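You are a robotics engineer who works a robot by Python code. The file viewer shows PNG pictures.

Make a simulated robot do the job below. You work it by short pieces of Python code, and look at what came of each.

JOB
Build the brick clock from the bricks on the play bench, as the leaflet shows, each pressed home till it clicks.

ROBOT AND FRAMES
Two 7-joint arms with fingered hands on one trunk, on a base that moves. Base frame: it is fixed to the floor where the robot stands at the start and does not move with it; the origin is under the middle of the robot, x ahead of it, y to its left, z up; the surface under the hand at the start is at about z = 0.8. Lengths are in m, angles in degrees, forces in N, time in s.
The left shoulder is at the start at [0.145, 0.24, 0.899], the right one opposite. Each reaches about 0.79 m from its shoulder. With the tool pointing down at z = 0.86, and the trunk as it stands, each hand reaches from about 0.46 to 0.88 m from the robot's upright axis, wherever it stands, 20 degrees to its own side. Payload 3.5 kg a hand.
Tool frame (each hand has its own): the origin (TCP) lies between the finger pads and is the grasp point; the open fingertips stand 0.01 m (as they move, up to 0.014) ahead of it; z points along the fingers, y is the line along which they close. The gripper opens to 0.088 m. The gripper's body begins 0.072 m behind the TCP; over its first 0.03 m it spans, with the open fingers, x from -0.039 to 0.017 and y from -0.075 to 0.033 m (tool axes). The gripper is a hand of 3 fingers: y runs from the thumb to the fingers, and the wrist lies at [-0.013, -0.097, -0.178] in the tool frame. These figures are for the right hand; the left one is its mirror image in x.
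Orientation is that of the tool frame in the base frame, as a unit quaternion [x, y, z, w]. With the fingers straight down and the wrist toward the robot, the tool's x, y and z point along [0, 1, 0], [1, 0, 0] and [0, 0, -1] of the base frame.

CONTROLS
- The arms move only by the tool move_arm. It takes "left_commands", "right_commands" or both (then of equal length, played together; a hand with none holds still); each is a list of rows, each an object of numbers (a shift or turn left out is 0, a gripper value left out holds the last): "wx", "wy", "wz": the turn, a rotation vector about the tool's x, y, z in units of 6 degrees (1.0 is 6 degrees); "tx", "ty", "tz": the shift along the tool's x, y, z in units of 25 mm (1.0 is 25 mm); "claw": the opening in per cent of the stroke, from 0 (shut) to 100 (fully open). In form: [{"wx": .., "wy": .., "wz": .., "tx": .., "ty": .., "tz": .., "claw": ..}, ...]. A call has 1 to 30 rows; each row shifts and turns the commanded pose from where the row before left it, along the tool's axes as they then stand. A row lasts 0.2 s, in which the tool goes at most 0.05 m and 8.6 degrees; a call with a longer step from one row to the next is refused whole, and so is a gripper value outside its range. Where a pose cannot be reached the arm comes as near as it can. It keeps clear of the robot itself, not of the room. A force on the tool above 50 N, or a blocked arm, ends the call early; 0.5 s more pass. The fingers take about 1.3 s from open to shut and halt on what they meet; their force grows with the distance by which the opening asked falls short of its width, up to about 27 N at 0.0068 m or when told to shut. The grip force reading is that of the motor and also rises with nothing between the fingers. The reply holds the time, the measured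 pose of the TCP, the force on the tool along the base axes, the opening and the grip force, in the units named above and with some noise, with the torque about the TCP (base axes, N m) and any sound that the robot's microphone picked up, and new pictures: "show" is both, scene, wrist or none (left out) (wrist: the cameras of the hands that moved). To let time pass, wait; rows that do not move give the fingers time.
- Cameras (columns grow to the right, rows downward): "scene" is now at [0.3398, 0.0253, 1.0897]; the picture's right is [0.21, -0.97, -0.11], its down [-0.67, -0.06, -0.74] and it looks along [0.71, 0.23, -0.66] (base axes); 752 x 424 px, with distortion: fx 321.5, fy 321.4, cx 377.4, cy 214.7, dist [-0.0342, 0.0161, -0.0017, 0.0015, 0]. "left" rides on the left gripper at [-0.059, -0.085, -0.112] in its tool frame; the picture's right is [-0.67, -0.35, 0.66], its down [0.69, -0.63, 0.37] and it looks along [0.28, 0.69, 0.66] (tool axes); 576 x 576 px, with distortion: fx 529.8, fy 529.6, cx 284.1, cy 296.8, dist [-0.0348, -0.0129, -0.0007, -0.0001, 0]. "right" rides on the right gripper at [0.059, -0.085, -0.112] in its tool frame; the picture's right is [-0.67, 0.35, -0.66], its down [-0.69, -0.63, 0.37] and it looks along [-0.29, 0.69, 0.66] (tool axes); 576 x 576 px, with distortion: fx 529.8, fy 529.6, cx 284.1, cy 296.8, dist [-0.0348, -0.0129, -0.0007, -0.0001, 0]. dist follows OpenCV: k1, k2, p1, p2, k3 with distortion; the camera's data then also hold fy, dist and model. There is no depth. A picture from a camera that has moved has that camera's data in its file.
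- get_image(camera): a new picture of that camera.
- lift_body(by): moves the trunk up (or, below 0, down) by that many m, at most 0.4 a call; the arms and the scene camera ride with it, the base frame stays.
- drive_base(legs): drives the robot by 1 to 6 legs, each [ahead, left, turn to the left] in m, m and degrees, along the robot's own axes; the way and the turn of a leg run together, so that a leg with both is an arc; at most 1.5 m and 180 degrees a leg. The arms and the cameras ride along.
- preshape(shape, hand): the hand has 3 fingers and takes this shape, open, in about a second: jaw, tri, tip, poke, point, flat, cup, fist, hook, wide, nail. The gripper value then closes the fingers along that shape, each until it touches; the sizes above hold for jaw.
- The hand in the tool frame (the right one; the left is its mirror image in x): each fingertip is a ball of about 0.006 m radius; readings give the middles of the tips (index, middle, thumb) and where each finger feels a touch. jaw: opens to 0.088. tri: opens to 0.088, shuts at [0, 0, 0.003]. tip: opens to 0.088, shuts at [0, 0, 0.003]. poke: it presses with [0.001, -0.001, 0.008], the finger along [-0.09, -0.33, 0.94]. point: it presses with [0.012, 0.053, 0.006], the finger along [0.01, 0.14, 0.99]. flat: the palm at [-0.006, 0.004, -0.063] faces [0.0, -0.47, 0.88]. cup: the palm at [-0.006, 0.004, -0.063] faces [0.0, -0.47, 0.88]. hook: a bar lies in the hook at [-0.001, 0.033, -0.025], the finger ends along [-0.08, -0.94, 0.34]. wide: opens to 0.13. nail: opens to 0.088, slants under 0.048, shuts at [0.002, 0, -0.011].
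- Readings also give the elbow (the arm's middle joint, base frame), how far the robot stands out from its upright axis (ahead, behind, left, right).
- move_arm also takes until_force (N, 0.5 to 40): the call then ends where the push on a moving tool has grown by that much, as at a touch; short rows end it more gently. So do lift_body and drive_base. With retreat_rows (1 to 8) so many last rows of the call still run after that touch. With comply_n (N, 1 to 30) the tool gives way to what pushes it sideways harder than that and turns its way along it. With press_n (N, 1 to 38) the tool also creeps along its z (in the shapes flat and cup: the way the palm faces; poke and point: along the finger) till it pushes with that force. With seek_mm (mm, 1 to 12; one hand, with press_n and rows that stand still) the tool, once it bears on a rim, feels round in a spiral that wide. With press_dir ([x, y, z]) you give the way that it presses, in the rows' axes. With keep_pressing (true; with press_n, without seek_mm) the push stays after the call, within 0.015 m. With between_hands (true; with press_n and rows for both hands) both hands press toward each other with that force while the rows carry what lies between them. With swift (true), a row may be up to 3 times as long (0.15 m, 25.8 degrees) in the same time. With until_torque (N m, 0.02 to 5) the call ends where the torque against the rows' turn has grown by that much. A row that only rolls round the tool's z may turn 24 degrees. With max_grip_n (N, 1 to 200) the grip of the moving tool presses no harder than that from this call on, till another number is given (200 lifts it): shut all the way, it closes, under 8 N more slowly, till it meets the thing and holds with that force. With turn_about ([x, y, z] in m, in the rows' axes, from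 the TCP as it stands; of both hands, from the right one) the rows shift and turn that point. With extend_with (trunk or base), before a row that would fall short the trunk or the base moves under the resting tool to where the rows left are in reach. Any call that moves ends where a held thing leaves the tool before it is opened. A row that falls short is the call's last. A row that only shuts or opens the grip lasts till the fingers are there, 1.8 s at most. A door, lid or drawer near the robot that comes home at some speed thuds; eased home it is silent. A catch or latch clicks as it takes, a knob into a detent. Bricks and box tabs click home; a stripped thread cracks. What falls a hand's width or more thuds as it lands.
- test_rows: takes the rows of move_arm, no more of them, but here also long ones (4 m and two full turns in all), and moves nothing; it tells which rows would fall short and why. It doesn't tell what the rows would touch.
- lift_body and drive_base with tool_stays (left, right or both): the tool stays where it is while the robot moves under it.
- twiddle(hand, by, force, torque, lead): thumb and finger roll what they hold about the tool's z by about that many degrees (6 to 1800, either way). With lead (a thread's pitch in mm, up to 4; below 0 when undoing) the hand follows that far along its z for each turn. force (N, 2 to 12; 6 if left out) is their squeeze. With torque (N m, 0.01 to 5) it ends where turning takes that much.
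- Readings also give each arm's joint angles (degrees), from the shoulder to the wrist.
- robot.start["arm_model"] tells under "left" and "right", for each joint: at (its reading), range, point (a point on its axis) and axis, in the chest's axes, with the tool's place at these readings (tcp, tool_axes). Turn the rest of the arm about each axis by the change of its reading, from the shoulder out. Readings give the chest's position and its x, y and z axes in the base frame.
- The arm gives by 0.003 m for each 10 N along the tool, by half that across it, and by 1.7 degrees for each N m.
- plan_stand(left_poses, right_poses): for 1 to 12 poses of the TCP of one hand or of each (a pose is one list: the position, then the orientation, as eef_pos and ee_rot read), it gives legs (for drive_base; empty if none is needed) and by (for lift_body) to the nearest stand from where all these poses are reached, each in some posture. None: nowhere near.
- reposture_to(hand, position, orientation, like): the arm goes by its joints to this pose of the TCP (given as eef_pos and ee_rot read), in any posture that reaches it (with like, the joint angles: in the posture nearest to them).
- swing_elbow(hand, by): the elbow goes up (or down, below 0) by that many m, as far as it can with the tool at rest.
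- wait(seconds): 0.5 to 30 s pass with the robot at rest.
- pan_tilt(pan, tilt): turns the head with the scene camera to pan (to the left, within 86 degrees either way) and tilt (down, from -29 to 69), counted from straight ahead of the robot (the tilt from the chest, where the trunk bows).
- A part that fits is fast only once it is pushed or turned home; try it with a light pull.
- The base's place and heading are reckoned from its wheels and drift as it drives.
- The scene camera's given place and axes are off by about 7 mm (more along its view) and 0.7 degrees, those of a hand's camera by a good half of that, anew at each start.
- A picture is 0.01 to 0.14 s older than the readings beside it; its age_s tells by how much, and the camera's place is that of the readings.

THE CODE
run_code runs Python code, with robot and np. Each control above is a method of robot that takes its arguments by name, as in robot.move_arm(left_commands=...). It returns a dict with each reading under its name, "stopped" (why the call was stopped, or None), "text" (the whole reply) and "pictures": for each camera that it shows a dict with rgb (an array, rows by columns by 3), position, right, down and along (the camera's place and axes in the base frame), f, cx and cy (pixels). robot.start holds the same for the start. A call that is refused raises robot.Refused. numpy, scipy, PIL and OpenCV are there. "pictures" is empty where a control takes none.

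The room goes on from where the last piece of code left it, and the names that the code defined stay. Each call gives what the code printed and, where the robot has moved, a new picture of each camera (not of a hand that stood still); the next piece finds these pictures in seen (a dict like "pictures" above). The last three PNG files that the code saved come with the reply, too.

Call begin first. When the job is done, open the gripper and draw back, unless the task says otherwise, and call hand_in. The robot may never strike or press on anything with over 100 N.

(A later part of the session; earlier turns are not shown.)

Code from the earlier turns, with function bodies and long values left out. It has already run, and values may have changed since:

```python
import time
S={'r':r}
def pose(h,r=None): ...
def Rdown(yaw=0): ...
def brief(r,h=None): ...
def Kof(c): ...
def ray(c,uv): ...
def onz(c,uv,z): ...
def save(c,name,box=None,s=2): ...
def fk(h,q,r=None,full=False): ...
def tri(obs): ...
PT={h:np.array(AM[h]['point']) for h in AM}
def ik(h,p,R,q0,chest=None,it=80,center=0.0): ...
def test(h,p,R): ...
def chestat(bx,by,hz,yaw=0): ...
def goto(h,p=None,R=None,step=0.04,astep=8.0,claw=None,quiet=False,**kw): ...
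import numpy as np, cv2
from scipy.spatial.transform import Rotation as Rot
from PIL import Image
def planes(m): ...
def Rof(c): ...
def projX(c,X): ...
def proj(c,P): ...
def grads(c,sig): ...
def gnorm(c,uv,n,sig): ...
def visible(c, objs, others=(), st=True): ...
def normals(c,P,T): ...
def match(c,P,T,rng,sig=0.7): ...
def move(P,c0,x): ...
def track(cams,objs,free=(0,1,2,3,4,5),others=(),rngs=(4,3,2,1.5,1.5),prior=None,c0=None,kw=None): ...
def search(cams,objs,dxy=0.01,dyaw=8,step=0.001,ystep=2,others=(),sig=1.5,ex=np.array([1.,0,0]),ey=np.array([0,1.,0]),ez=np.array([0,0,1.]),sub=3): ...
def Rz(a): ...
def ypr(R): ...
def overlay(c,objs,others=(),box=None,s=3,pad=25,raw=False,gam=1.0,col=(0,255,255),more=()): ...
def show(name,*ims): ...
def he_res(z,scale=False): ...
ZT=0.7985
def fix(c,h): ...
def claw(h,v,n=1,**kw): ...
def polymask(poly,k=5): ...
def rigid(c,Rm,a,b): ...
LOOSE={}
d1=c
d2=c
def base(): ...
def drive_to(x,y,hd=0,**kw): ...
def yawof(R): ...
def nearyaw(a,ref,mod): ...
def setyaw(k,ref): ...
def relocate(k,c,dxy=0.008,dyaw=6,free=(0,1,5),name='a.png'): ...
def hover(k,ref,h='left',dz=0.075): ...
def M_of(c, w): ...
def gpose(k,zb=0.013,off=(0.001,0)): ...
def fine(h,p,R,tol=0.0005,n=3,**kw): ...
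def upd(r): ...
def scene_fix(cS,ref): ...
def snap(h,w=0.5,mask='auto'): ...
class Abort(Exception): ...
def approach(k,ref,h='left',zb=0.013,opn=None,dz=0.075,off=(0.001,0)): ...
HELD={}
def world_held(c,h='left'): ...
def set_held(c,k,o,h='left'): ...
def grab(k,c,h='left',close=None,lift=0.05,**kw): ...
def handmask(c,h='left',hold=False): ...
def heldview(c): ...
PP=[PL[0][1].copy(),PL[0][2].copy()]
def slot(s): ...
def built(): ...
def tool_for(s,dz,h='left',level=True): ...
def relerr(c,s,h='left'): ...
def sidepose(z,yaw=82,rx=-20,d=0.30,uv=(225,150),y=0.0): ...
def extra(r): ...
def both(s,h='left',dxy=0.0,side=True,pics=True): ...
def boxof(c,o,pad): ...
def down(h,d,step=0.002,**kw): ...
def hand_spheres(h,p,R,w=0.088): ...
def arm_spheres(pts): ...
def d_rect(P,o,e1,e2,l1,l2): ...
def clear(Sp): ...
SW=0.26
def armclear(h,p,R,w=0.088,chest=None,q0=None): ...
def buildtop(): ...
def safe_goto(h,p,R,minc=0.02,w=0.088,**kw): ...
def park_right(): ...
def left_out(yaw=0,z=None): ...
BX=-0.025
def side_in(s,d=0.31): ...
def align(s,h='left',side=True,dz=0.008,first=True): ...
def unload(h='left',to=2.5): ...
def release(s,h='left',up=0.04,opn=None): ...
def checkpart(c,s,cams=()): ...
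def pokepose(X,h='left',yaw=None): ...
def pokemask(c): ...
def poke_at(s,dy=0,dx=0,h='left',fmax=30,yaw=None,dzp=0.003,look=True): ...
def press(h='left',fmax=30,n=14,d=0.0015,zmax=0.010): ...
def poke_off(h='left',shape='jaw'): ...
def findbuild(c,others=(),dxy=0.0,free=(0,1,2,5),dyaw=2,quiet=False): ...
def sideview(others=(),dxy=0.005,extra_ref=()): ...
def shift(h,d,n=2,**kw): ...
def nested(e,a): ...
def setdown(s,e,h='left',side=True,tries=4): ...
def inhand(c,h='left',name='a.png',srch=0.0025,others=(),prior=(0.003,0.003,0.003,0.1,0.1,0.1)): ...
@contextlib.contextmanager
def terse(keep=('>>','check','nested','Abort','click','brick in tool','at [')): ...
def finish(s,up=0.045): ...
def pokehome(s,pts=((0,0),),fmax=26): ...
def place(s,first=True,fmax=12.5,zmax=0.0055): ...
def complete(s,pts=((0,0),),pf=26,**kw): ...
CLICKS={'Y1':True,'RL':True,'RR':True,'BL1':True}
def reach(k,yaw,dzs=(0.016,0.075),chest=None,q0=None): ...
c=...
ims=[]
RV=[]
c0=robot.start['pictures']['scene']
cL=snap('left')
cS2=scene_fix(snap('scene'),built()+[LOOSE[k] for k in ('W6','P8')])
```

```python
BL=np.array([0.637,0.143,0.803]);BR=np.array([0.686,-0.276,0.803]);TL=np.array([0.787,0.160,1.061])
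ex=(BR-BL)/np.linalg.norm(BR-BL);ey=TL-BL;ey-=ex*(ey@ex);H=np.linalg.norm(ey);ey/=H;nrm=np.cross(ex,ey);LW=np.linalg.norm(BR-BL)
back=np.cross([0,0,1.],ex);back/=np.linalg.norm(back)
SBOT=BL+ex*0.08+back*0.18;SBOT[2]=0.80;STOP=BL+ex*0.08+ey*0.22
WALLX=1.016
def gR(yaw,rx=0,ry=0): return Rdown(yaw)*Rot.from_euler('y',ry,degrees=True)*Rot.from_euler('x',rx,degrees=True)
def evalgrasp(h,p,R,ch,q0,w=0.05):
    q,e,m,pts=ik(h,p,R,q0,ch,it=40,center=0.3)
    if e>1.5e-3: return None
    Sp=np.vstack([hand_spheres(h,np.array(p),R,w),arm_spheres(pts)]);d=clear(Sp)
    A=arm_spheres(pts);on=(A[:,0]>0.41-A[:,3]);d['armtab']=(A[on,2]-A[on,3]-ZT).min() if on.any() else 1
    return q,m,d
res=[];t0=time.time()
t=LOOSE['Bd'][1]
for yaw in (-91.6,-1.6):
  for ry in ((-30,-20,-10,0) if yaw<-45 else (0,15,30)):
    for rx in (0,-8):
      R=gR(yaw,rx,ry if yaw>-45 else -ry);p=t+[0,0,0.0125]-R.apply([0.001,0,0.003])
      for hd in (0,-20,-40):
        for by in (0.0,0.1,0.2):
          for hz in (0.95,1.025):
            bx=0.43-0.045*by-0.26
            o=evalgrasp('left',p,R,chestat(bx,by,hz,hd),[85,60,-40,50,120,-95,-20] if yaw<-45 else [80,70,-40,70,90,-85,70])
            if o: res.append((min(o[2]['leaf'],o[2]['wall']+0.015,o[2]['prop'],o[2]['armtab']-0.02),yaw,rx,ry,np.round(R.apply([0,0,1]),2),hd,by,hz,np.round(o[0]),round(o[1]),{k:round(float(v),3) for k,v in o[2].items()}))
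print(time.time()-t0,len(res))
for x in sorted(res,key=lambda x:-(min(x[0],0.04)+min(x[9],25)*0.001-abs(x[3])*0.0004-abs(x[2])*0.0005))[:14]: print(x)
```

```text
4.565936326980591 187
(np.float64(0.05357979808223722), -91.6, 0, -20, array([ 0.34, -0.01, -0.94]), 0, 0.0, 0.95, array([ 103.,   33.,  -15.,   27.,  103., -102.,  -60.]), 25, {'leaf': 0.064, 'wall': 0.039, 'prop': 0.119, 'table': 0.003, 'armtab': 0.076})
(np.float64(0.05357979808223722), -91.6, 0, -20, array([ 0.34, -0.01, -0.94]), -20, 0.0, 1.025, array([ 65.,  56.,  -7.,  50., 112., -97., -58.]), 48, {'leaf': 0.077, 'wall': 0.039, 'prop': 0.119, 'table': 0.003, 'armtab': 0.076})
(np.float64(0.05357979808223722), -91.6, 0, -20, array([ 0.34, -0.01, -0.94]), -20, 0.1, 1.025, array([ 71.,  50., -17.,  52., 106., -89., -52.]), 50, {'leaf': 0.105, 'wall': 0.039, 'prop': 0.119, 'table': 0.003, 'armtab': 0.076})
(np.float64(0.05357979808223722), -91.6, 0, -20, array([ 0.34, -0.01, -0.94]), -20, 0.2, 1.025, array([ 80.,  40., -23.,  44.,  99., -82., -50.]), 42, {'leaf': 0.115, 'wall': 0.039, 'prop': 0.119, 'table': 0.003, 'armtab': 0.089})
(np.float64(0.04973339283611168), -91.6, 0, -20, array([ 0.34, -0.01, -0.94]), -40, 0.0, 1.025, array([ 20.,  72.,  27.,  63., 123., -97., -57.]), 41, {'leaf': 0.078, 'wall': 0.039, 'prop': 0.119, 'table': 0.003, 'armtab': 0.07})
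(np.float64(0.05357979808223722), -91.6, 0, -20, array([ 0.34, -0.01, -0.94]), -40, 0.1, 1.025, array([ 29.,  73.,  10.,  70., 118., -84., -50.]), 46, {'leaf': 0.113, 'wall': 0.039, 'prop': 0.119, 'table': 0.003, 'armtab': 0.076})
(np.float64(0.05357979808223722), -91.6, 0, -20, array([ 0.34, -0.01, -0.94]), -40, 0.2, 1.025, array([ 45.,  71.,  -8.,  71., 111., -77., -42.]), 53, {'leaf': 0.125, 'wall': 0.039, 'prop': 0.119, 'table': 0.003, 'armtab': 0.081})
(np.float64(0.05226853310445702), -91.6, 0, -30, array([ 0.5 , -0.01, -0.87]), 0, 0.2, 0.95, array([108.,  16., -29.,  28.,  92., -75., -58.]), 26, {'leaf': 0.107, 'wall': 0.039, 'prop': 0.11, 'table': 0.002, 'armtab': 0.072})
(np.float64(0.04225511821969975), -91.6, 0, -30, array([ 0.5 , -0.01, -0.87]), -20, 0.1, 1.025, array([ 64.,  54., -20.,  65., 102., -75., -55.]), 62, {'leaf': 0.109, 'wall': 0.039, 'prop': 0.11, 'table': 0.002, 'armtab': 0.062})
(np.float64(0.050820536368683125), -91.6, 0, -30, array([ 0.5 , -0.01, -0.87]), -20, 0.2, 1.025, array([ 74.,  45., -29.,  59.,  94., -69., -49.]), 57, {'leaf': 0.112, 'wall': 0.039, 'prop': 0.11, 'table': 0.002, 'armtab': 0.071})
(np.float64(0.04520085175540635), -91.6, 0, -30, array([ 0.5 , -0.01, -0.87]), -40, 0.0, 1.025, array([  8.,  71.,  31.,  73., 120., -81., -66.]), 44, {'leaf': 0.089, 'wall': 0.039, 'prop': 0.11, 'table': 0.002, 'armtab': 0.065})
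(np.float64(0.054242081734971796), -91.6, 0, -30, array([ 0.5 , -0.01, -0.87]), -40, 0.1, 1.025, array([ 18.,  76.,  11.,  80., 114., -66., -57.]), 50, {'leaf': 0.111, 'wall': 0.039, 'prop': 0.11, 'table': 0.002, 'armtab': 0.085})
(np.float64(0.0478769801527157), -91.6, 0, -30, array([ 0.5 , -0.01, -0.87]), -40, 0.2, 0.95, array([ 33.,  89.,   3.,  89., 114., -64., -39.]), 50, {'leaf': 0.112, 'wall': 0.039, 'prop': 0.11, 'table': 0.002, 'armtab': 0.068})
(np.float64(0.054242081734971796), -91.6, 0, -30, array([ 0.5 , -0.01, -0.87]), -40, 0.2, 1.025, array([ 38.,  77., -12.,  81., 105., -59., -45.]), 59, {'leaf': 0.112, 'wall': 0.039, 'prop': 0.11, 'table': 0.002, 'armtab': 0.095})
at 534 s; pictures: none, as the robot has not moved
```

```python
res=[];t0=time.time()
t=LOOSE['K4'][1]
for yaw,w,rxs,rys,q0 in ((-62.8,0.085,(0,-10,-18),(-15,0,15),[50,70,-10,60,110,-80,-30]),(-152.8,0.05,(0,-8),(-60,-45,-30),[50,70,-10,60,110,-80,-100])):
  for ry in rys:
    for rx in rxs:
      R=gR(yaw,rx,ry);p=t+[0,0,0.0125]-R.apply([0.001,0,0.003])
      for hd in (-30,-45,-60,-75):
        for by in (0.05,0.15,0.23):
          for hz in (0.96,1.025):
            bx=0.43-0.045*by-0.255
            o=evalgrasp('left',p,R,chestat(bx,by,hz,hd),q0,w)
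            if o: res.append((round(float(min(o[2]['leaf'],o[2]['wall']+0.015,o[2]['prop'],o[2]['armtab']-0.01)),3),yaw,rx,ry,np.round(R.apply([0,0,1]),2),hd,by,hz,np.round(o[0]),round(o[1]),{k:round(float(v),3) for k,v in o[2].items()}))
print(time.time()-t0,len(res))
for x in sorted(res,key=lambda x:-(min(x[0],0.04)+min(x[9],20)*0.001-abs(x[3])*0.0002-abs(x[2])*0.0007))[:16]: print(x)
```

```text
6.110569715499878 211
(0.037, -62.8, -10, -15, array([-0.15, -0.27, -0.95]), -60, 0.23, 1.025, array([ 37.,  66.,  10.,  65., 104., -75.,   4.]), 60, {'leaf': 0.039, 'wall': 0.022, 'prop': 0.042, 'table': -0.003, 'armtab': 0.051})
(0.025, -62.8, 0, 0, array([ 0.,  0., -1.]), -45, 0.15, 0.96, array([ 64.,  74., -16.,  78., 104., -86.,  18.]), 60, {'leaf': 0.026, 'wall': 0.033, 'prop': 0.025, 'table': 0.004, 'armtab': 0.048})
(0.025, -62.8, 0, 0, array([ 0.,  0., -1.]), -45, 0.23, 0.96, array([ 78.,  63., -25.,  67.,  96., -87.,  20.]), 65, {'leaf': 0.029, 'wall': 0.033, 'prop': 0.025, 'table': 0.004, 'armtab': 0.046})
(0.025, -62.8, 0, 0, array([ 0.,  0., -1.]), -60, 0.23, 0.96, array([ 41.,  85.,   1.,  77., 106., -81.,  18.]), 58, {'leaf': 0.026, 'wall': 0.033, 'prop': 0.025, 'table': 0.004, 'armtab': 0.064})
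(0.025, -62.8, 0, -15, array([-0.23, -0.12, -0.97]), -45, 0.23, 0.96, array([ 80.,  58., -15.,  53., 105., -95.,  16.]), 51, {'leaf': 0.036, 'wall': 0.01, 'prop': 0.056, 'table': 0.003, 'armtab': 0.039})
(0.031, -62.8, -10, -15, array([-0.15, -0.27, -0.95]), -30, 0.23, 0.96, array([ 93.,  36., -18.,  40.,  94., -80.,   3.]), 38, {'leaf': 0.031, 'wall': 0.022, 'prop': 0.042, 'table': -0.003, 'armtab': 0.045})
(0.023, -62.8, 0, -15, array([-0.23, -0.12, -0.97]), -60, 0.23, 0.96, array([ 47.,  76.,   9.,  65., 115., -94.,  17.]), 49, {'leaf': 0.039, 'wall': 0.01, 'prop': 0.057, 'table': 0.003, 'armtab': 0.033})
(0.028, -62.8, -10, -15, array([-0.15, -0.27, -0.95]), -45, 0.23, 1.025, array([ 66.,  50.,  -9.,  50.,  96., -75.,   1.]), 48, {'leaf': 0.028, 'wall': 0.022, 'prop': 0.042, 'table': -0.003, 'armtab': 0.061})
(0.027, -62.8, -10, -15, array([-0.15, -0.27, -0.95]), -45, 0.15, 1.025, array([ 53.,  57.,  -2.,  63., 103., -79.,   2.]), 61, {'leaf': 0.027, 'wall': 0.022, 'prop': 0.042, 'table': -0.003, 'armtab': 0.046})
(0.019, -62.8, 0, -15, array([-0.23, -0.12, -0.97]), -45, 0.15, 0.96, array([ 65.,  68.,  -7.,  65., 114., -96.,  17.]), 50, {'leaf': 0.031, 'wall': 0.01, 'prop': 0.053, 'table': 0.003, 'armtab': 0.029})
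(0.026, -62.8, -10, -15, array([-0.15, -0.27, -0.95]), -60, 0.15, 1.025, array([ 20.,  67.,  24.,  72., 111., -79.,   2.]), 53, {'leaf': 0.026, 'wall': 0.022, 'prop': 0.042, 'table': -0.003, 'armtab': 0.045})
(0.026, -62.8, -10, -15, array([-0.15, -0.27, -0.95]), -75, 0.23, 1.025, array([  4.,  66.,  42.,  68., 110., -78.,   1.]), 54, {'leaf': 0.026, 'wall': 0.022, 'prop': 0.042, 'table': -0.003, 'armtab': 0.049})
(0.014, -62.8, 0, 0, array([ 0.,  0., -1.]), -60, 0.15, 0.96, array([ 11.,  86.,  28.,  83., 112., -79.,  13.]), 52, {'leaf': 0.014, 'wall': 0.033, 'prop': 0.025, 'table': 0.004, 'armtab': 0.069})
(0.016, -62.8, 0, -15, array([-0.23, -0.12, -0.97]), -60, 0.23, 1.025, array([ 48.,  66.,   3.,  55., 106., -88.,   7.]), 53, {'leaf': 0.016, 'wall': 0.01, 'prop': 0.053, 'table': 0.003, 'armtab': 0.073})
(0.013, -62.8, 0, 0, array([ 0.,  0., -1.]), -30, 0.15, 0.96, array([ 88.,  49., -30.,  61.,  95., -89.,  14.]), 59, {'leaf': 0.013, 'wall': 0.033, 'prop': 0.025, 'table': 0.004, 'armtab': 0.045})
(0.028, -62.8, -18, -15, array([-0.08, -0.39, -0.92]), -45, 0.23, 1.025, array([ 59.,  50.,  -6.,  59.,  95., -66.,  -1.]), 57, {'leaf': 0.046, 'wall': 0.028, 'prop': 0.029, 'table': -0.01, 'armtab': 0.038})
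at 534 s; pictures: none, as the robot has not moved
```

```python
FS=(0.162,0.18,-48,0.965)
ch=chestat(FS[0],FS[1],FS[3],FS[2])
print('shoulder',ch[0]+ch[1]@PT['left'][1])
q=np.array(S['r']['left_joint angles'])
for f in np.linspace(0,1,6):
    q,e,m,pts=ik('left',[0.60,0.42,0.96],Rdown(-35),q,chestat(-0.02+f*0.18,f*0.18,1.025,0));print('tr',np.round(q),round(e,4),round(m),np.round(pts[3],2))
for f in np.linspace(0,1,5):
    q,e,m,pts=ik('left',[0.60,0.42,0.96],Rdown(-35),q,chestat(0.162,0.18,1.025,-48*f));print('rot',np.round(q),round(e,4),round(m),np.round(pts[3],2))
for k,yaw,ry in (('Bd',-91.6,-20),('R2',-88.5,0),('R2',-88.5,-10),('K2',-86.8,0),('Yb',-91.4,-20),('Wc',-85.3,0),('Wc',4.7,0),('K4',-62.8,0),('K4',-62.8,-5)):
  for dz in (0,0.05):
    R=gR(yaw,0,ry);p=LOOSE[k][1]+[0,0,0.0125+dz]-R.apply([0.001,0,0.003]);o=evalgrasp('left',p,R,ch,[50,70,-10,60,110,-80,-30])
    print(k,ry,dz,o and (np.round(o[0]),round(o[1]),{k:round(float(v),3) for k,v in o[2].items()}))
for x,y in ((0.585,0.44),(0.655,0.44),(0.725,0.44),(0.72,0.27),(0.72,0.35)):
  for yaw,ry in ((-90,0),(-90,-20),(-60,0)):
    R=gR(yaw,0,ry);p=np.array([x,y,ZT+0.016]);o=evalgrasp('left',p,R,ch,[50,90,-10,100,110,-60,-30])
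    print(x,y,yaw,ry,o and (np.round(o[0]),round(o[1]),{k:round(float(v),3) for k,v in o[2].items()}))
```

```text
shoulder [0.42363208 0.24675748 0.95100361]
tr [ 77.  84. -37.  72. 131. -90.  -0.] 0.0 33 [0.25 0.49 1.05]
tr [ 71.  91. -35.  88. 130. -82.   7.] 0.0 34 [0.26 0.55 1.06]
tr [ 68.  97. -34. 102. 129. -76.  13.] 0.0001 35 [0.27 0.59 1.08]
tr [ 66. 102. -33. 114. 127. -71.  20.] 0.0001 30 [0.28 0.63 1.09]
tr [ 66. 106. -32. 124. 124. -67.  29.] 0.0001 20 [0.3  0.66 1.11]
tr [ 68. 107. -30. 134. 121. -67.  40.] 0.0 10 [0.34 0.7  1.11]
rot [ 68. 107. -30. 134. 121. -67.  40.] 0.0 10 [0.34 0.7  1.12]
rot [ 73. 142. -50. 141. 137. -44.  12.] 0.0 3 [0.29 0.63 1.2 ]
rot [127. 147. -87. 144. 133. -85.  29.] 0.0487 0 [0.35 0.64 1.06]
rot [ 161.  147.  -82.  144.  160. -144.   63.] 0.1306 0 [0.49 0.58 0.99]
rot [ 153.  147.  -59.  144.  164. -149.   63.] 0.2254 0 [0.55 0.51 1.01]
Bd -20 0 None
Bd -20 0.05 None
R2 0 0 (array([  16.,   79.,   32.,   80.,  135., -105.,  -15.]), 29, {'leaf': 0.122, 'wall': 0.043, 'prop': 0.083, 'table': 0.004, 'armtab': 0.04})
R2 0 0.05 (array([  18.,   84.,   33.,   78.,  141., -110.,  -11.]), 23, {'leaf': 0.104, 'wall': 0.043, 'prop': 0.097, 'table': 0.054, 'armtab': 0.069})
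R2 -10 0 (array([  27.,   79.,   24.,   69.,  144., -117.,   -9.]), 20, {'leaf': 0.133, 'wall': 0.011, 'prop': 0.085, 'table': 0.004, 'armtab': 0.042})
R2 -10 0.05 (array([  30.,   85.,   23.,   67.,  150., -122.,   -4.]), 14, {'leaf': 0.113, 'wall': 0.011, 'prop': 0.098, 'table': 0.054, 'armtab': 0.072})
K2 0 0 (array([   7.,   78.,   44.,   71.,  140., -113.,  -21.]), 24, {'leaf': 0.173, 'wall': 0.031, 'prop': 0.153, 'table': 0.004, 'armtab': 0.043})
K2 0 0.05 (array([   6.,   84.,   46.,   69.,  146., -118.,  -17.]), 18, {'leaf': 0.161, 'wall': 0.031, 'prop': 0.165, 'table': 0.054, 'armtab': 0.074})
Yb -20 0 None
Yb -20 0.05 None
Wc 0 0 (array([  -2.,   79.,   56.,   53.,  146., -127.,  -31.]), 18, {'leaf': 0.186, 'wall': 0.027, 'prop': 0.262, 'table': 0.004, 'armtab': 0.058})
Wc 0 0.05 (array([  -5.,   85.,   60.,   50.,  153., -132.,  -26.]), 11, {'leaf': 0.188, 'wall': 0.027, 'prop': 0.27, 'table': 0.054, 'armtab': 0.088})
Wc 0 0 (array([-21.,  67.,  64.,  99.,  87., -96.,  64.]), 45, {'leaf': 0.154, 'wall': 0.039, 'prop': 0.205, 'table': 0.004, 'armtab': 0.037})
Wc 0 0.05 (array([ -22.,   71.,   71.,   97.,   94., -104.,   66.]), 44, {'leaf': 0.139, 'wall': 0.039, 'prop': 0.211, 'table': 0.054, 'armtab': 0.058})
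K4 0 0 (array([ 64.,  74., -16.,  75., 102., -85.,  18.]), 62, {'leaf': 0.025, 'wall': 0.037, 'prop': 0.025, 'table': 0.004, 'armtab': 0.051})
K4 0 0.05 (array([ 71.,  76., -18.,  73., 107., -92.,  20.]), 57, {'leaf': 0.007, 'wall': 0.037, 'prop': 0.042, 'table': 0.054, 'armtab': 0.076})
K4 -5 0 (array([ 64.,  71., -13.,  71., 106., -88.,  17.]), 58, {'leaf': 0.029, 'wall': 0.029, 'prop': 0.036, 'table': 0.005, 'armtab': 0.045})
K4 -5 0.05 (array([ 71.,  74., -15.,  69., 110., -94.,  20.]), 54, {'leaf': 0.013, 'wall': 0.029, 'prop': 0.053, 'table': 0.055, 'armtab': 0.071})
0.585 0.44 -90 0 None
0.585 0.44 -90 -20 None
0.585 0.44 -60 0 (array([ -49.,   15.,   90.,  128.,  152., -110.,  -15.]), 12, {'leaf': 0.225, 'wall': 0.381, 'prop': 0.319, 'table': 0.005, 'armtab': 0.066})
0.655 0.44 -90 0 (array([ -50.,   38.,   81.,  111.,  163., -119.,  -34.]), 1, {'leaf': 0.225, 'wall': 0.28, 'prop': 0.319, 'table': 0.005, 'armtab': 0.064})
0.655 0.44 -90 -20 None
0.655 0.44 -60 0 (array([ -43.,   28.,   88.,  120.,  146., -109.,  -11.]), 18, {'leaf': 0.223, 'wall': 0.311, 'prop': 0.318, 'table': 0.005, 'armtab': 0.018})
0.725 0.44 -90 0 (array([ -43.,   50.,   79.,   98.,  160., -120.,  -33.]), 4, {'leaf': 0.223, 'wall': 0.21, 'prop': 0.313, 'table': 0.005, 'armtab': 0.06})
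0.725 0.44 -90 -20 None
0.725 0.44 -60 0 (array([ -37.,   40.,   84.,  109.,  141., -110.,   -9.]), 23, {'leaf': 0.221, 'wall': 0.241, 'prop': 0.314, 'table': 0.005, 'armtab': 0.016})
0.72 0.27 -90 0 (array([ -30.,   57.,   71.,  122.,  144., -103.,  -11.]), 20, {'leaf': 0.078, 'wall': 0.219, 'prop': 0.153, 'table': 0.005, 'armtab': 0.029})
0.72 0.27 -90 -20 (array([ -29.,   66.,   63.,  108.,  160., -112.,   -3.]), 4, {'leaf': 0.085, 'wall': 0.159, 'prop': 0.149, 'table': 0.003, 'armtab': 0.052})
0.72 0.27 -60 0 (array([-29.,  50.,  74., 133., 124., -96.,  18.]), 11, {'leaf': 0.081, 'wall': 0.25, 'prop': 0.153, 'table': 0.005, 'armtab': 0.006})
0.72 0.35 -90 0 (array([ -37.,   51.,   76.,  113.,  152., -111.,  -21.]), 12, {'leaf': 0.155, 'wall': 0.217, 'prop': 0.227, 'table': 0.005, 'armtab': 0.04})
0.72 0.35 -90 -20 None
0.72 0.35 -60 0 (array([ -34.,   43.,   80.,  124.,  133., -102.,    4.]), 20, {'leaf': 0.159, 'wall': 0.248, 'prop': 0.228, 'table': 0.005, 'armtab': 0.005})
at 534 s; pictures: none, as the robot has not moved
```

```python
def robot_spheres():
    L=[]
    for h in ('left','right'):
        p,R=pose(h);P,A,pts=fk(h,S['r'][h+'_joint angles'],full=True);L+=[hand_spheres(h,p,R,0.07),arm_spheres(pts)]
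    return np.vstack(L)
def d_build(Sp):
    top=buildtop()-PP[0][2];q=(Sp[:,:3]-PP[0])@PP[1]
    d=np.maximum(np.abs(q-[0,0,top/2])-[0.035,0.066,top/2],0);return float((np.linalg.norm(d,axis=1)-Sp[:,3]).min())
def safe_drive(x,y,hd=0,turn_first=False):
    b=base();Sp=robot_spheres();loc=(Sp[:,:3]-np.r_[b[:2],0])@Rz(b[2]);worst={}
    mid=np.array([b[0],b[1],hd]) if turn_first else np.array([x,y,b[2]]);end=np.array([x,y,hd])
    for A,B in ((b,mid),(mid,end)):
        for f in np.linspace(0,1,8):
            s=A+(B-A)*f;W=np.c_[loc@Rz(s[2]).T+np.r_[s[:2],0],Sp[:,3]];d=clear(W);d['build']=d_build(W)
            for k,v in d.items(): worst[k]=round(min(worst.get(k,9),float(v)),3)
    print('drive clearance',worst)
    if min(worst.values())<0.03: raise Abort('drive clearance')
    if turn_first and abs(hd-b[2])>1.5:
        r=upd(robot.drive_base(legs=[[0.,0.,float(hd-b[2])]]));extra(r)
    drive_to(x,y,hd)
    if S['r']['stopped']: raise Abort('drive stopped')
def rel(p): 
    b=base();return np.r_[b[:2],0]+Rz(b[2])@np.array(p,float)
safe_goto('left',rel([0.44,0.42,0.95]),Rdown(-25),claw=57,quiet=True)
safe_drive(0.16,0.09,-22)
brief(S['r']);print(S['r']['left_joint angles'])
safe_goto('left',[0.84,0.30,0.92],gR(-75,0,8));print(S['r']['left_joint angles'])
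c=snap('left')
for k in ('Bd','R2','K2','Wb','Or','K4'): relocate(k,c,dxy=0.012,name=None)
Pl=np.array([BL+ey*v for v in np.linspace(0,H,30)]+[SBOT+(STOP-SBOT)*v for v in np.linspace(0,1,20)]+[SBOT+ex*v for v in np.linspace(0,SW,20)])
im=overlay(c,list(LOOSE.values()),box=(0,0,576,576),s=2)
for u in proj(c,Pl): cv2.circle(im,(int(u[0]*2),int(u[1]*2)),3,(255,0,0),-1)
show('a.png',im);cA=c
```

```text
drive clearance {'leaf': 0.106, 'wall': 0.236, 'prop': 0.171, 'table': 0.14, 'build': 0.203}
base [0.1529, 0.0903, -22.2] None
left t 538.1 p [0.7239 0.3102 0.9497] yaw -47.4 z [ 0.004  0.001 -1.   ] F [0.4, 0.0, 0.0] open 0.0493 gf 0.1 stop None
right t 538.1 p [ 0.4057 -0.4227  1.0012] yaw 12.9 z [ 0.  0. -1.] F [0.7, 0.1, -0.7] open 0.0878 gf 0.0 stop None
[73.1, 129.1, -60.3, 118.7, 140.8, -50.7, -6.0]
left t 540.1 p [0.8405 0.2994 0.9198] yaw -75.0 z [ 0.136  0.036 -0.99 ] F [-0.2, -1.0, -0.4] open 0.0493 gf 0.0 stop None
[76.0, 101.5, -58.9, 85.7, 148.0, -70.2, -37.8]
Bd at [0.9611 0.1799 0.7985] yaw -1.0 moved [1.9 4.9 0. ] sc 0.70 0.77 52
R2 at [0.9032 0.1822 0.7985] yaw 2.1 moved [1.2 5.1 0. ] sc 0.69 0.56 329
K2 at [0.9157 0.2656 0.7985] yaw 4.4 moved [0.8 5.  0. ] sc 0.65 0.55 314
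Wb at [0.8276 0.2352 0.7985] yaw 12.8 moved [0.8 4.5 0. ] sc 0.75 0.74 341
Or at [0.9425 0.0596 0.7985] yaw -0.0 moved [2.3 5.6 0. ] sc 0.62 0.6 323
K4 at [ 0.9405 -0.014   0.7985] yaw 27.6 moved [-0.9 12.7  0. ] sc 0.56 0.44 512
at 541 s; pictures: scene, right, left, a.png
```

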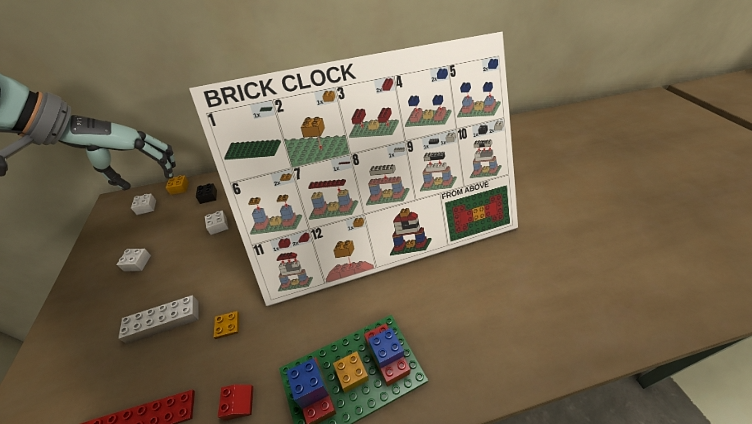

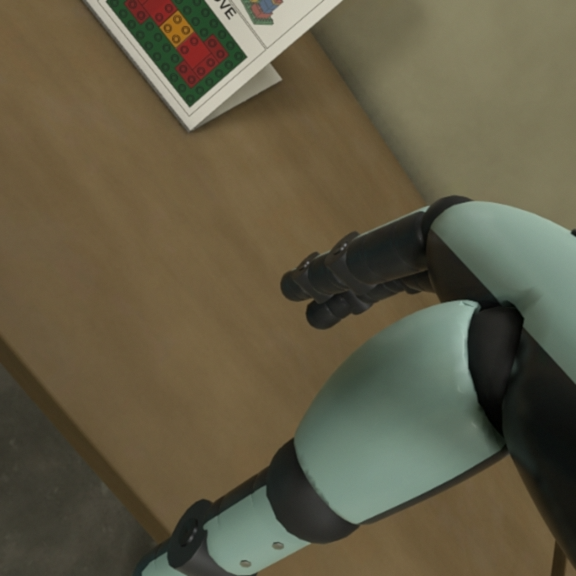

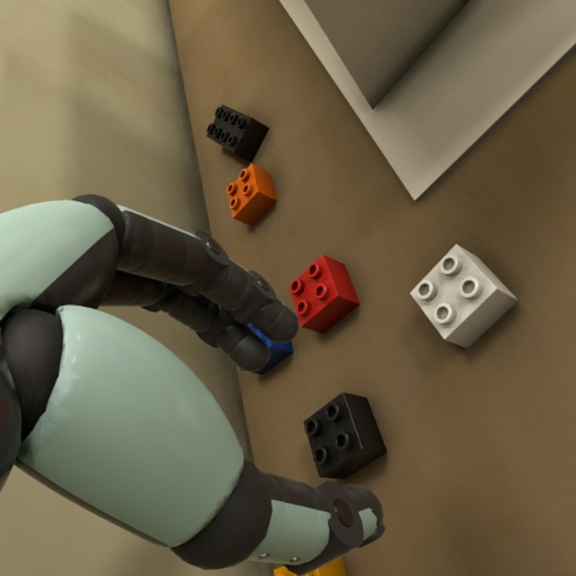

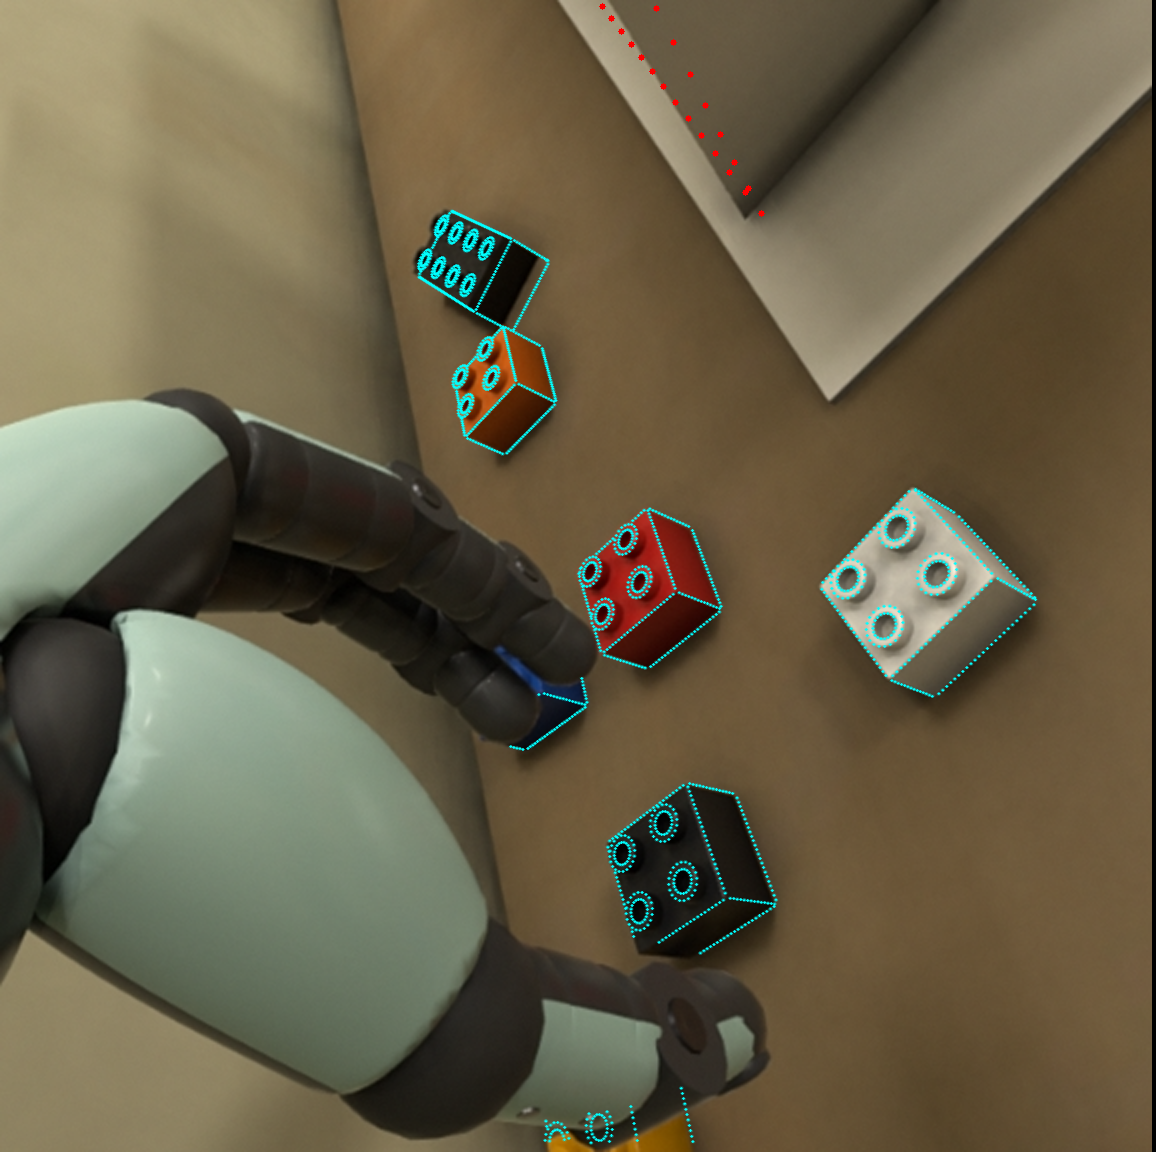

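```python
m,t,R=LOOSE['K4'];LOOSE['K4']=(m,np.array([0.9437,-0.021,ZT]),R)
def gpose(k,zb=0.013,off=(0.001,0),rx=0,ry=0):
    m,t,R=LOOSE[k];Rt=gR(ypr(R)[0],rx,ry);return t+[0,0,zb]-Rt.apply([off[0],off[1],0.003]),Rt
def approach(k,ref,h='left',zb=0.013,opn=None,dz=0.06,off=(0.001,0),rx=0,ry=0,minc=0.015):
    a=setyaw(k,ref);m,t,R=LOOSE[k];p0,_=pose(h)
    w=m['nx']*0.016;opn=opn or min(100,(w+0.018)/0.088*100);ww=opn*0.00088
    p,Rt=gpose(k,zb,off,rx,ry)
    safe_goto(h,[p[0],p[1],max(p0[2],p[2]+dz)],Rt,quiet=True,claw=opn,w=ww,minc=minc)
    r=safe_goto(h,p+[0,0,dz],Rt,w=ww,minc=minc);print(r[h+'_joint angles'])
    c=snap(h)
    if relocate(k,c)['fit']<0.35: raise Abort('not seen')
    p,Rt=gpose(k,zb,off,rx,ry);p1=p.copy();p1[2]=ZT+m['h']+0.022
    fine(h,p1,Rt,tol=0.0015,n=1)
    c=snap(h)
    if relocate(k,c,dxy=0.003,dyaw=0)['fit']<0.35: raise Abort('not seen')
    p,Rt=gpose(k,zb,off,rx,ry)
    r=fine(h,p,Rt,tol=0.0013,n=2,until_force=4)
    c=snap(h);stt=relocate(k,c,dxy=0.003,dyaw=0)
    print('brick in tool',np.round(c['tR'].inv().apply(LOOSE[k][1]-c['tp'])*1000,1),'tips',c['tips'].tolist())
    if stt['fit']<0.3 or r['stopped']: raise Abort('check')
    return c
a=setyaw('Bd',-91);p,Rt=gpose('Bd',0.0125,ry=20)
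print(armclear('left',p,Rt,w=0.05),armclear('left',p+[0,0,0.06],Rt,w=0.05));print(test('left',p+[0,0,0.06],Rt))
c=approach('Bd',-91,zb=0.0125,ry=20)
```

```text
{'leaf': 0.106, 'wall': 0.036, 'prop': 0.123, 'table': 0.003, 'err': np.float64(0.0), 'margin': 28} {'leaf': 0.096, 'wall': 0.036, 'prop': 0.142, 'table': 0.063, 'err': np.float64(0.0001), 'margin': 28}
every row is in reach
left fingertips at the last pose, as now bent (base frame): [[0.954, 0.149, 0.87], [0.967, 0.149, 0.875], [0.959, 0.211, 0.873]]
left t 543.7 p [0.9586 0.1806 0.8716] yaw -91.4 z [ 0.341 -0.012 -0.94 ] F [-0.1, -0.2, 0.5] open 0.0493 gf 0.1 stop None
[84.3, 66.5, -54.6, 50.7, 135.3, -76.1, -58.1]
Bd at [0.9628 0.18   0.7985] yaw -90.4 moved [1.6 0.1 0. ] sc 0.65 0.68 338
fine 0 [-0.4  1.5  1.8] [ 0.08 -0.28 -0.  ] F [0.0, 0.3, 0.7] None
Bd at [0.9621 0.179  0.7985] yaw -90.6 moved [-0.6 -0.9  0. ] sc 0.63 0.58 324
fine 1 [ 1.4 -0.3 -1.3] [-0.28 -0.03  0.25] F [0.5, -0.1, 0.2] None
Bd at [0.9598 0.1802 0.7985] yaw -90.5 moved [-2.3  1.1  0. ] sc 0.65 0.5 255
brick in tool [-6.5 -1.5 12.2] tips [[-0.0043, 0.0308, 0.0033], [0.009, 0.0308, 0.0035], [-0.0005, -0.0319, 0.0015]]
at 551 s; pictures: scene, left, a.png
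```

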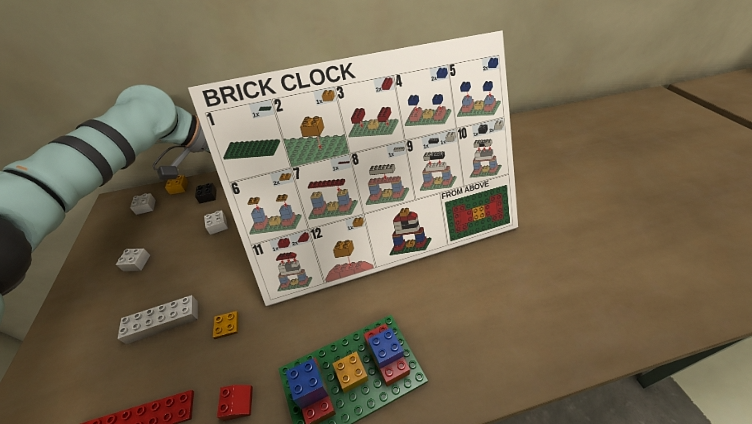

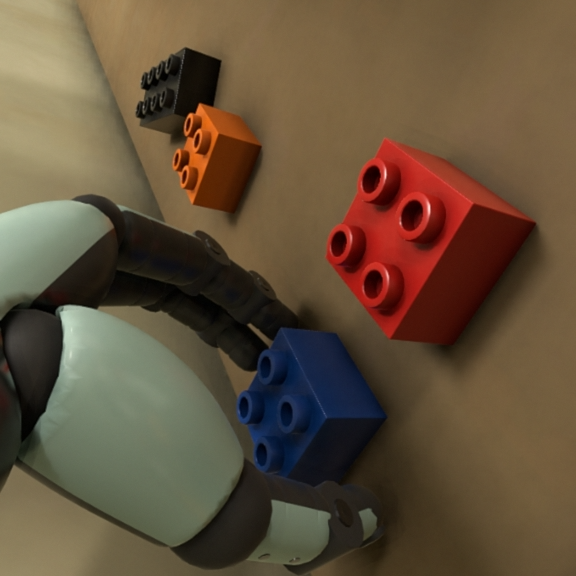

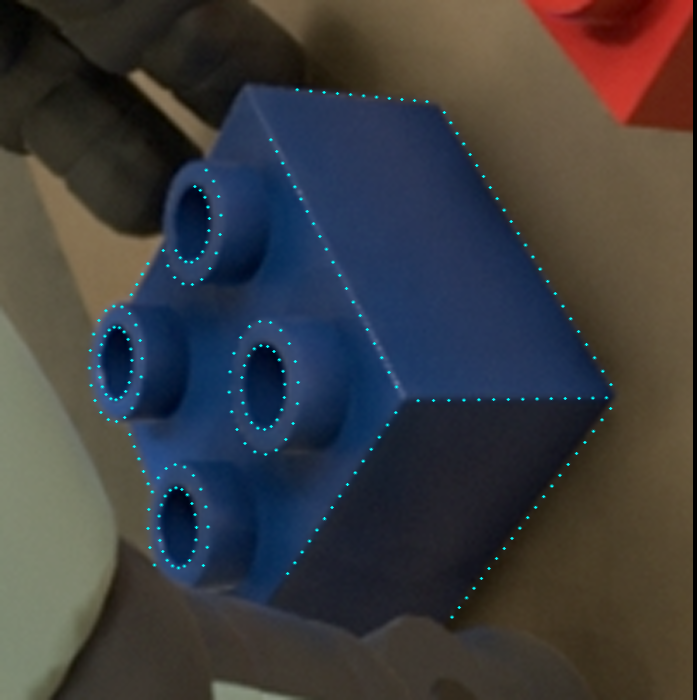

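```python
p,Rt=gpose('Bd',0.0125,ry=20);fine('left',p,Rt,tol=0.0013,n=2,until_force=4)
c=snap('left');relocate('Bd',c,dxy=0.003,dyaw=0);print(np.round(c['tR'].inv().apply(LOOSE['Bd'][1]-c['tp'])*1000,1));cB=c
c=grab('Bd',c,lift=0.055)
p0,R0=pose('left')
safe_goto('left',[0.86,0.30,0.91],gR(-75,0,20),w=0.04);cC=snap('left')
safe_goto('left',rel([0.44,0.42,0.93]),gR(-50,0,20),w=0.04);cD=snap('left');inhand(cD)
```

```text
fine 1 [-0.6  1.4 -0.7] [ 0.39  0.3  -0.41] F [-0.1, 0.0, -0.3] None
Bd at [0.962  0.1779 0.7985] yaw -90.2 moved [ 2.2 -2.2  0. ] sc 0.63 0.59 239
[-0.3  3.6 15.1]
left t 554.7 p [0.9572 0.1815 0.8127] yaw -90.9 z [ 0.337  0.001 -0.941] F [-0.4, 0.4, -0.3] open 0.0243 gf 26.1 stop None
[[-0.0055, 0.0194, 0.0033], [0.0083, 0.0201, 0.0029], [0.0002, -0.0183, 0.0018]]
left t 556.2 p [0.9561 0.1818 0.8687] yaw -90.9 z [ 0.337  0.001 -0.941] F [-0.3, 0.0, 0.0] open 0.0226 gf 19.3 stop None
in hand Bd [-1.1  0.4 16. ] ypr [ -0.7   0.1 -20.8] fit 0.67 218
[[-0.0059, 0.0178, 0.003], [0.0083, 0.0191, 0.003], [-0.0002, -0.0197, 0.0019]]
left t 558.1 p [0.8611 0.2979 0.908 ] yaw -74.9 z [ 0.326  0.085 -0.941] F [-0.5, 0.0, 0.5] open 0.0234 gf 21.3 stop None
left t 560.6 p [0.7187 0.3166 0.9297] yaw -50.0 z [ 0.269  0.222 -0.937] F [0.7, -0.2, 0.4] open 0.0234 gf 21.1 stop None
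in hand Bd [ 0.3  0.9 15.1] ypr [ -0.8  -0.1 -20. ] fit 0.68 213
at 561 s; pictures: scene, left, a.png
```

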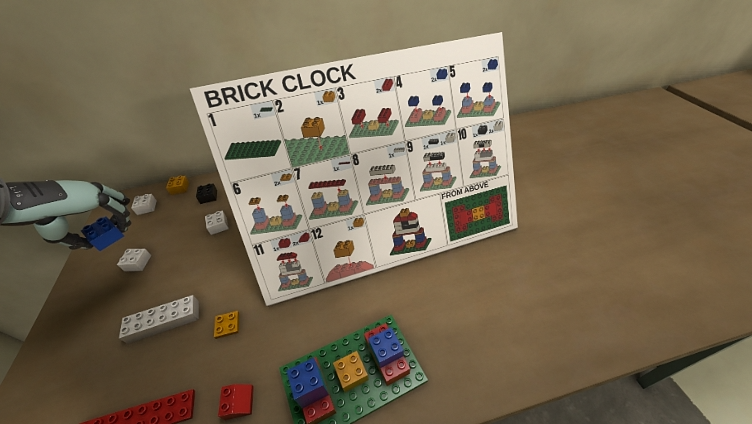

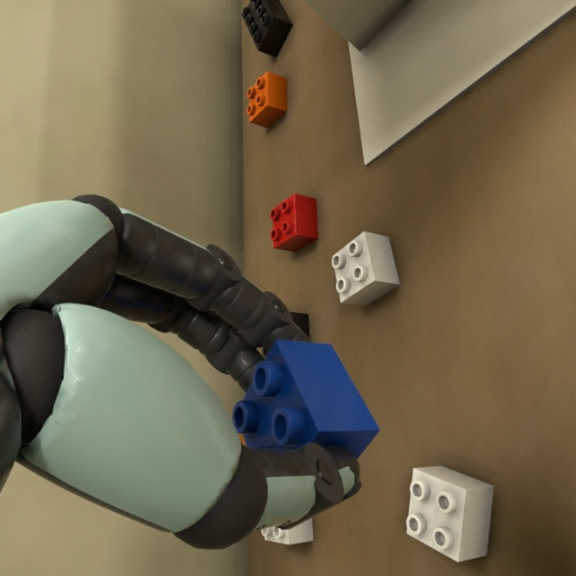

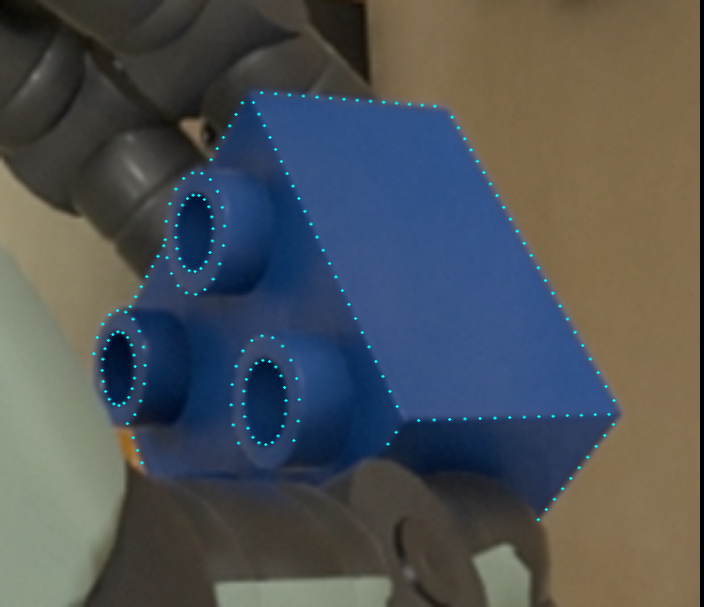

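```python
print('prop corner',tri([(cA,(374,107.5)),(cD,(360,49))]))
X0=tri([(cA,(374,107.5)),(cD,(360,49))])[0]
ns=[np.cross(*ray(c_,uv)) for c_,uv in ((cA,[(374,107.5),(303,0)]),(cD,[(360,49),(308,0)]))];dd=np.cross(*ns);print('edge dir',dd/np.linalg.norm(dd),np.degrees(np.arccos(abs(ns[0]@ns[1])/np.linalg.norm(ns[0])/np.linalg.norm(ns[1]))))
print('side edge on table',onz(cA,[(374,107.5),(468,0)],0.803),onz(cD,[(360,49),(408,0)],0.803))
show('b.png',cC['rgb'])
safe_drive(0.02,0,0,turn_first=True)
def putdown(k,xy,yaw,h='left'):
    _,m,t,R=HELD[h];Rt=Rz(yaw)@R.T;p=np.array([xy[0],xy[1],ZT])-Rt@t;Rt=Rot.from_matrix(Rt);p0,_=pose(h)
    safe_goto(h,[p[0],p[1],max(p0[2],p[2]+0.06)],Rt,w=0.04,quiet=True);safe_goto(h,p+[0,0,0.008],Rt,w=0.04,quiet=True)
    c=snap(h);inhand(c,h,name=None);o=world_held(c,h);print('bottom',o[1][2],ypr(o[2]))
    r=down(h,o[1][2]-ZT+0.004,step=0.001,until_force=2.5)
    c=snap(h);inhand(c,h,name=None);o=world_held(c,h)
    claw(h,min(100,(m['nx']*0.016+0.018)/0.088*100));down(h,-0.05,step=0.012)
    del HELD[h];LOOSE[k]=(m,np.array([o[1][0],o[1][1],ZT]),Rz(ypr(o[2])[0]))
    c=snap(h);relocate(k,c)
putdown('Bd',(0.63,0.41),-15)
```

```text
prop corner (array([0.82819314, 0.0828308 , 0.80319363]), [array([-1.1, -0.9]), array([1., 1.])])
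edge dir [-0.25263176 -0.10199521  0.96217159] 29.27165532724419
side edge on table [[0.8278987  0.08401795 0.803     ]
 [0.75075139 0.07515526 0.803     ]] [[0.82931874 0.08127807 0.803     ]
 [0.78379897 0.07674789 0.803     ]]
drive clearance {'leaf': 0.102, 'wall': 0.249, 'prop': 0.175, 'table': 0.12, 'build': 0.203}
base [0.019, -0.0019, 0.1] None
in hand Bd [ 1.8  0.1 15.1] ypr [ -1.5   0.6 -19.1] fit 0.57 200
bottom 0.8057736885897676 [-15.51385221   0.77330363   1.12513448]
  >> stopped in row 11 (left hand): the force on the tool changed by as much as was asked; the commanded pose now lies on the row's line, as far along as the tool got
left t 570.7 p [0.6306 0.4038 0.8132] yaw -14.3 z [ 0.091  0.333 -0.939] F [0.6, 0.8, 2.3] open 0.0237 gf 21.8 stop stopped in row 11 (left hand): the force on the tool changed by as much as was asked; the commanded pose now lies on the row's line, as far along as the tool got
in hand Bd [ 1.3 -2.5 16.8] ypr [ -0.4   0.6 -20.5] fit 0.55 193
left t 575.0 p [0.6288 0.4042 0.8608] yaw -14.3 z [ 0.09   0.332 -0.939] F [0.1, -0.2, -1.0] open 0.0508 gf 0.0 stop None
Bd at [0.63   0.4102 0.7985] yaw -14.6 moved [-0. -1.  0.] sc 0.64 0.63 332
at 575 s; pictures: scene, right, left, b.png, a.png
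```

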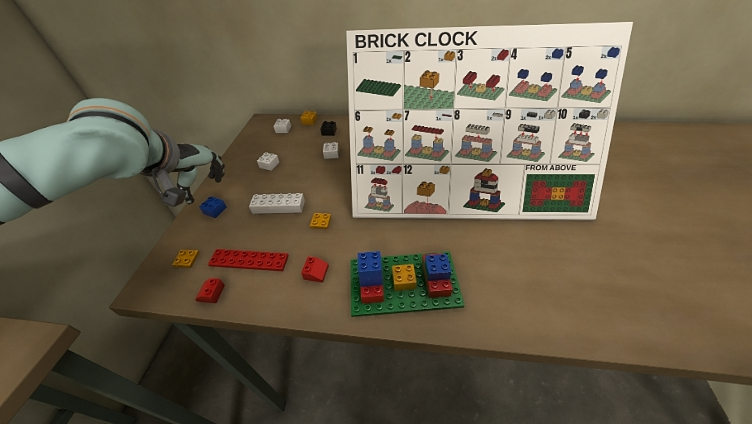

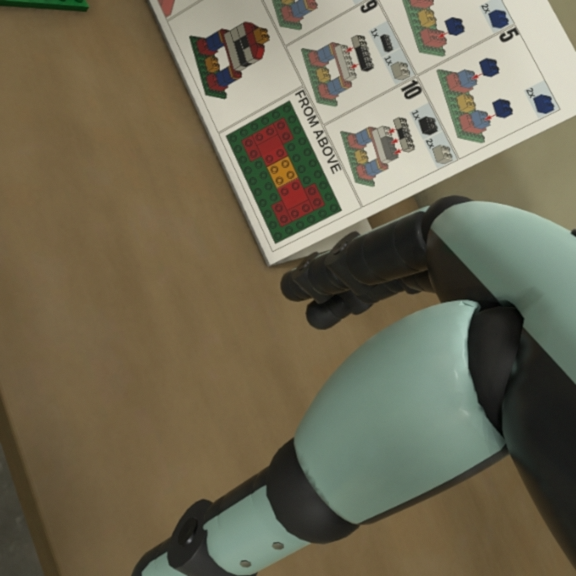

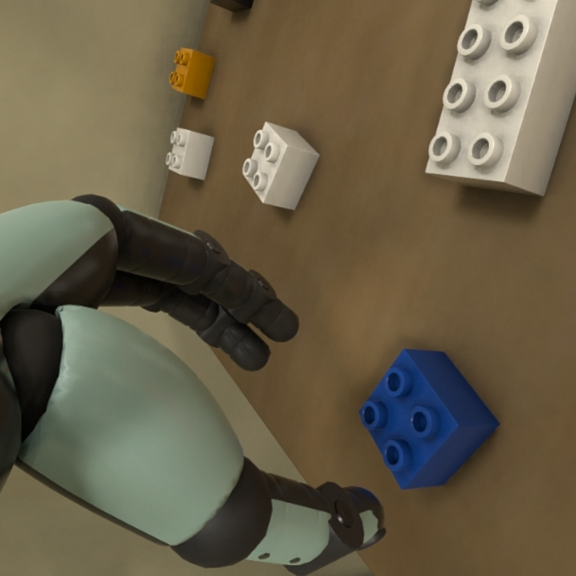

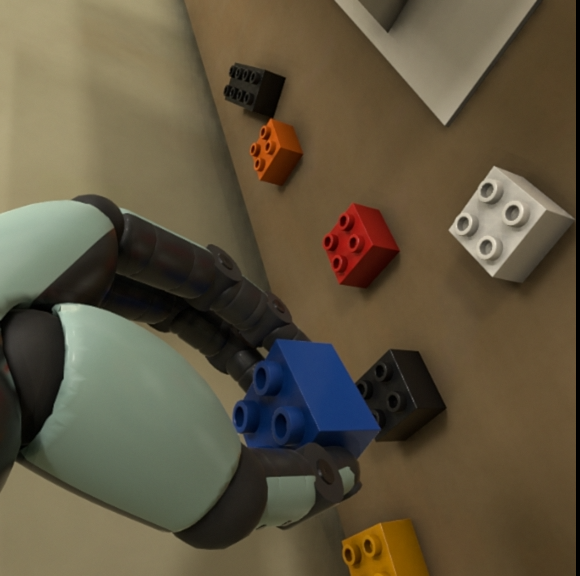

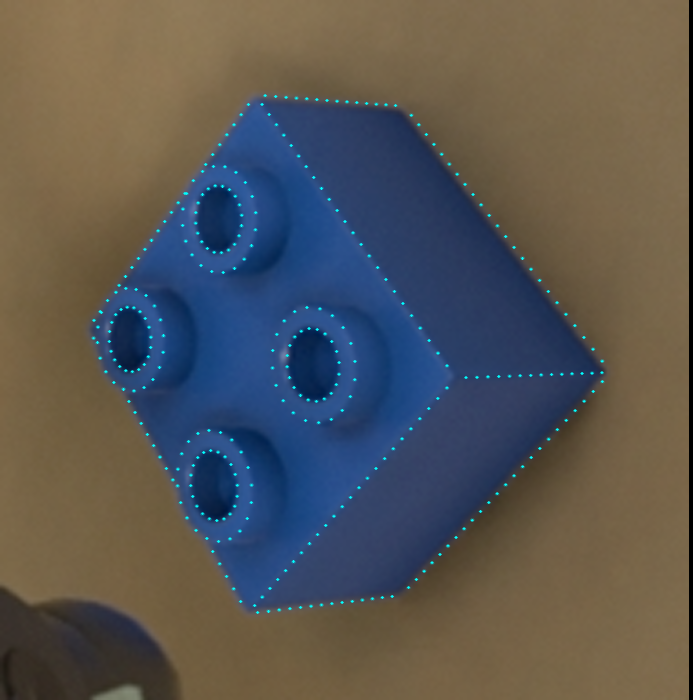

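```python
SBOT=np.array([0.828,0.081,0.80]);STOP=SBOT+np.array([-0.24,-0.028,0.97])*0.24
with terse(): c=approach('Bd',-15,zb=0.012)
with terse(keep=('>>','in hand')): c=grab('Bd',c)
left_out(10);drive_to(BX,0)
complete('BR2')
```

```text
Bd at [0.6297 0.4098 0.7985] yaw -14.5 moved [-0.3 -0.3  0. ] sc 0.64 0.7 341
Bd at [0.6298 0.4099 0.7985] yaw -14.3 moved [0.2 0.  0. ] sc 0.65 0.65 302
Bd at [0.6299 0.4091 0.7985] yaw -14.4 moved [ 0.1 -0.8  0. ] sc 0.64 0.57 284
brick in tool [-0.4  1.4 14.2] tips [[-0.005, 0.0308, 0.0021], [0.0095, 0.0309, 0.0029], [0.0002, -0.0315, 0.003]]
in hand Bd [-0.1 -1.8 15.6] ypr [-2.2  0.6  0.4] fit 0.66 254
base [-0.0259, -0.003, -0.3] None

aligned [ 0.3 -0.   8.2] [-0.1 -0.3 -0.2]
nested True
set [0.5 0.2 3.4] [ 0.1 -0.3  0.1] in tool [ 1.5 -2.5 14. ]
  >> heard: click
CLICK in grip True [-0.9, 1.2, 9.8]
build [521.1  33.7 798.8] 13.02 moved [0.9 0.7 0.4] fit 0.59 1061
check BR2 dz 0.24 mm tilt [0.4 0.2] 0.55 624
BR2 clicked True dz 0.24
at 615 s; pictures: scene, right, left, a.png, b.png
```

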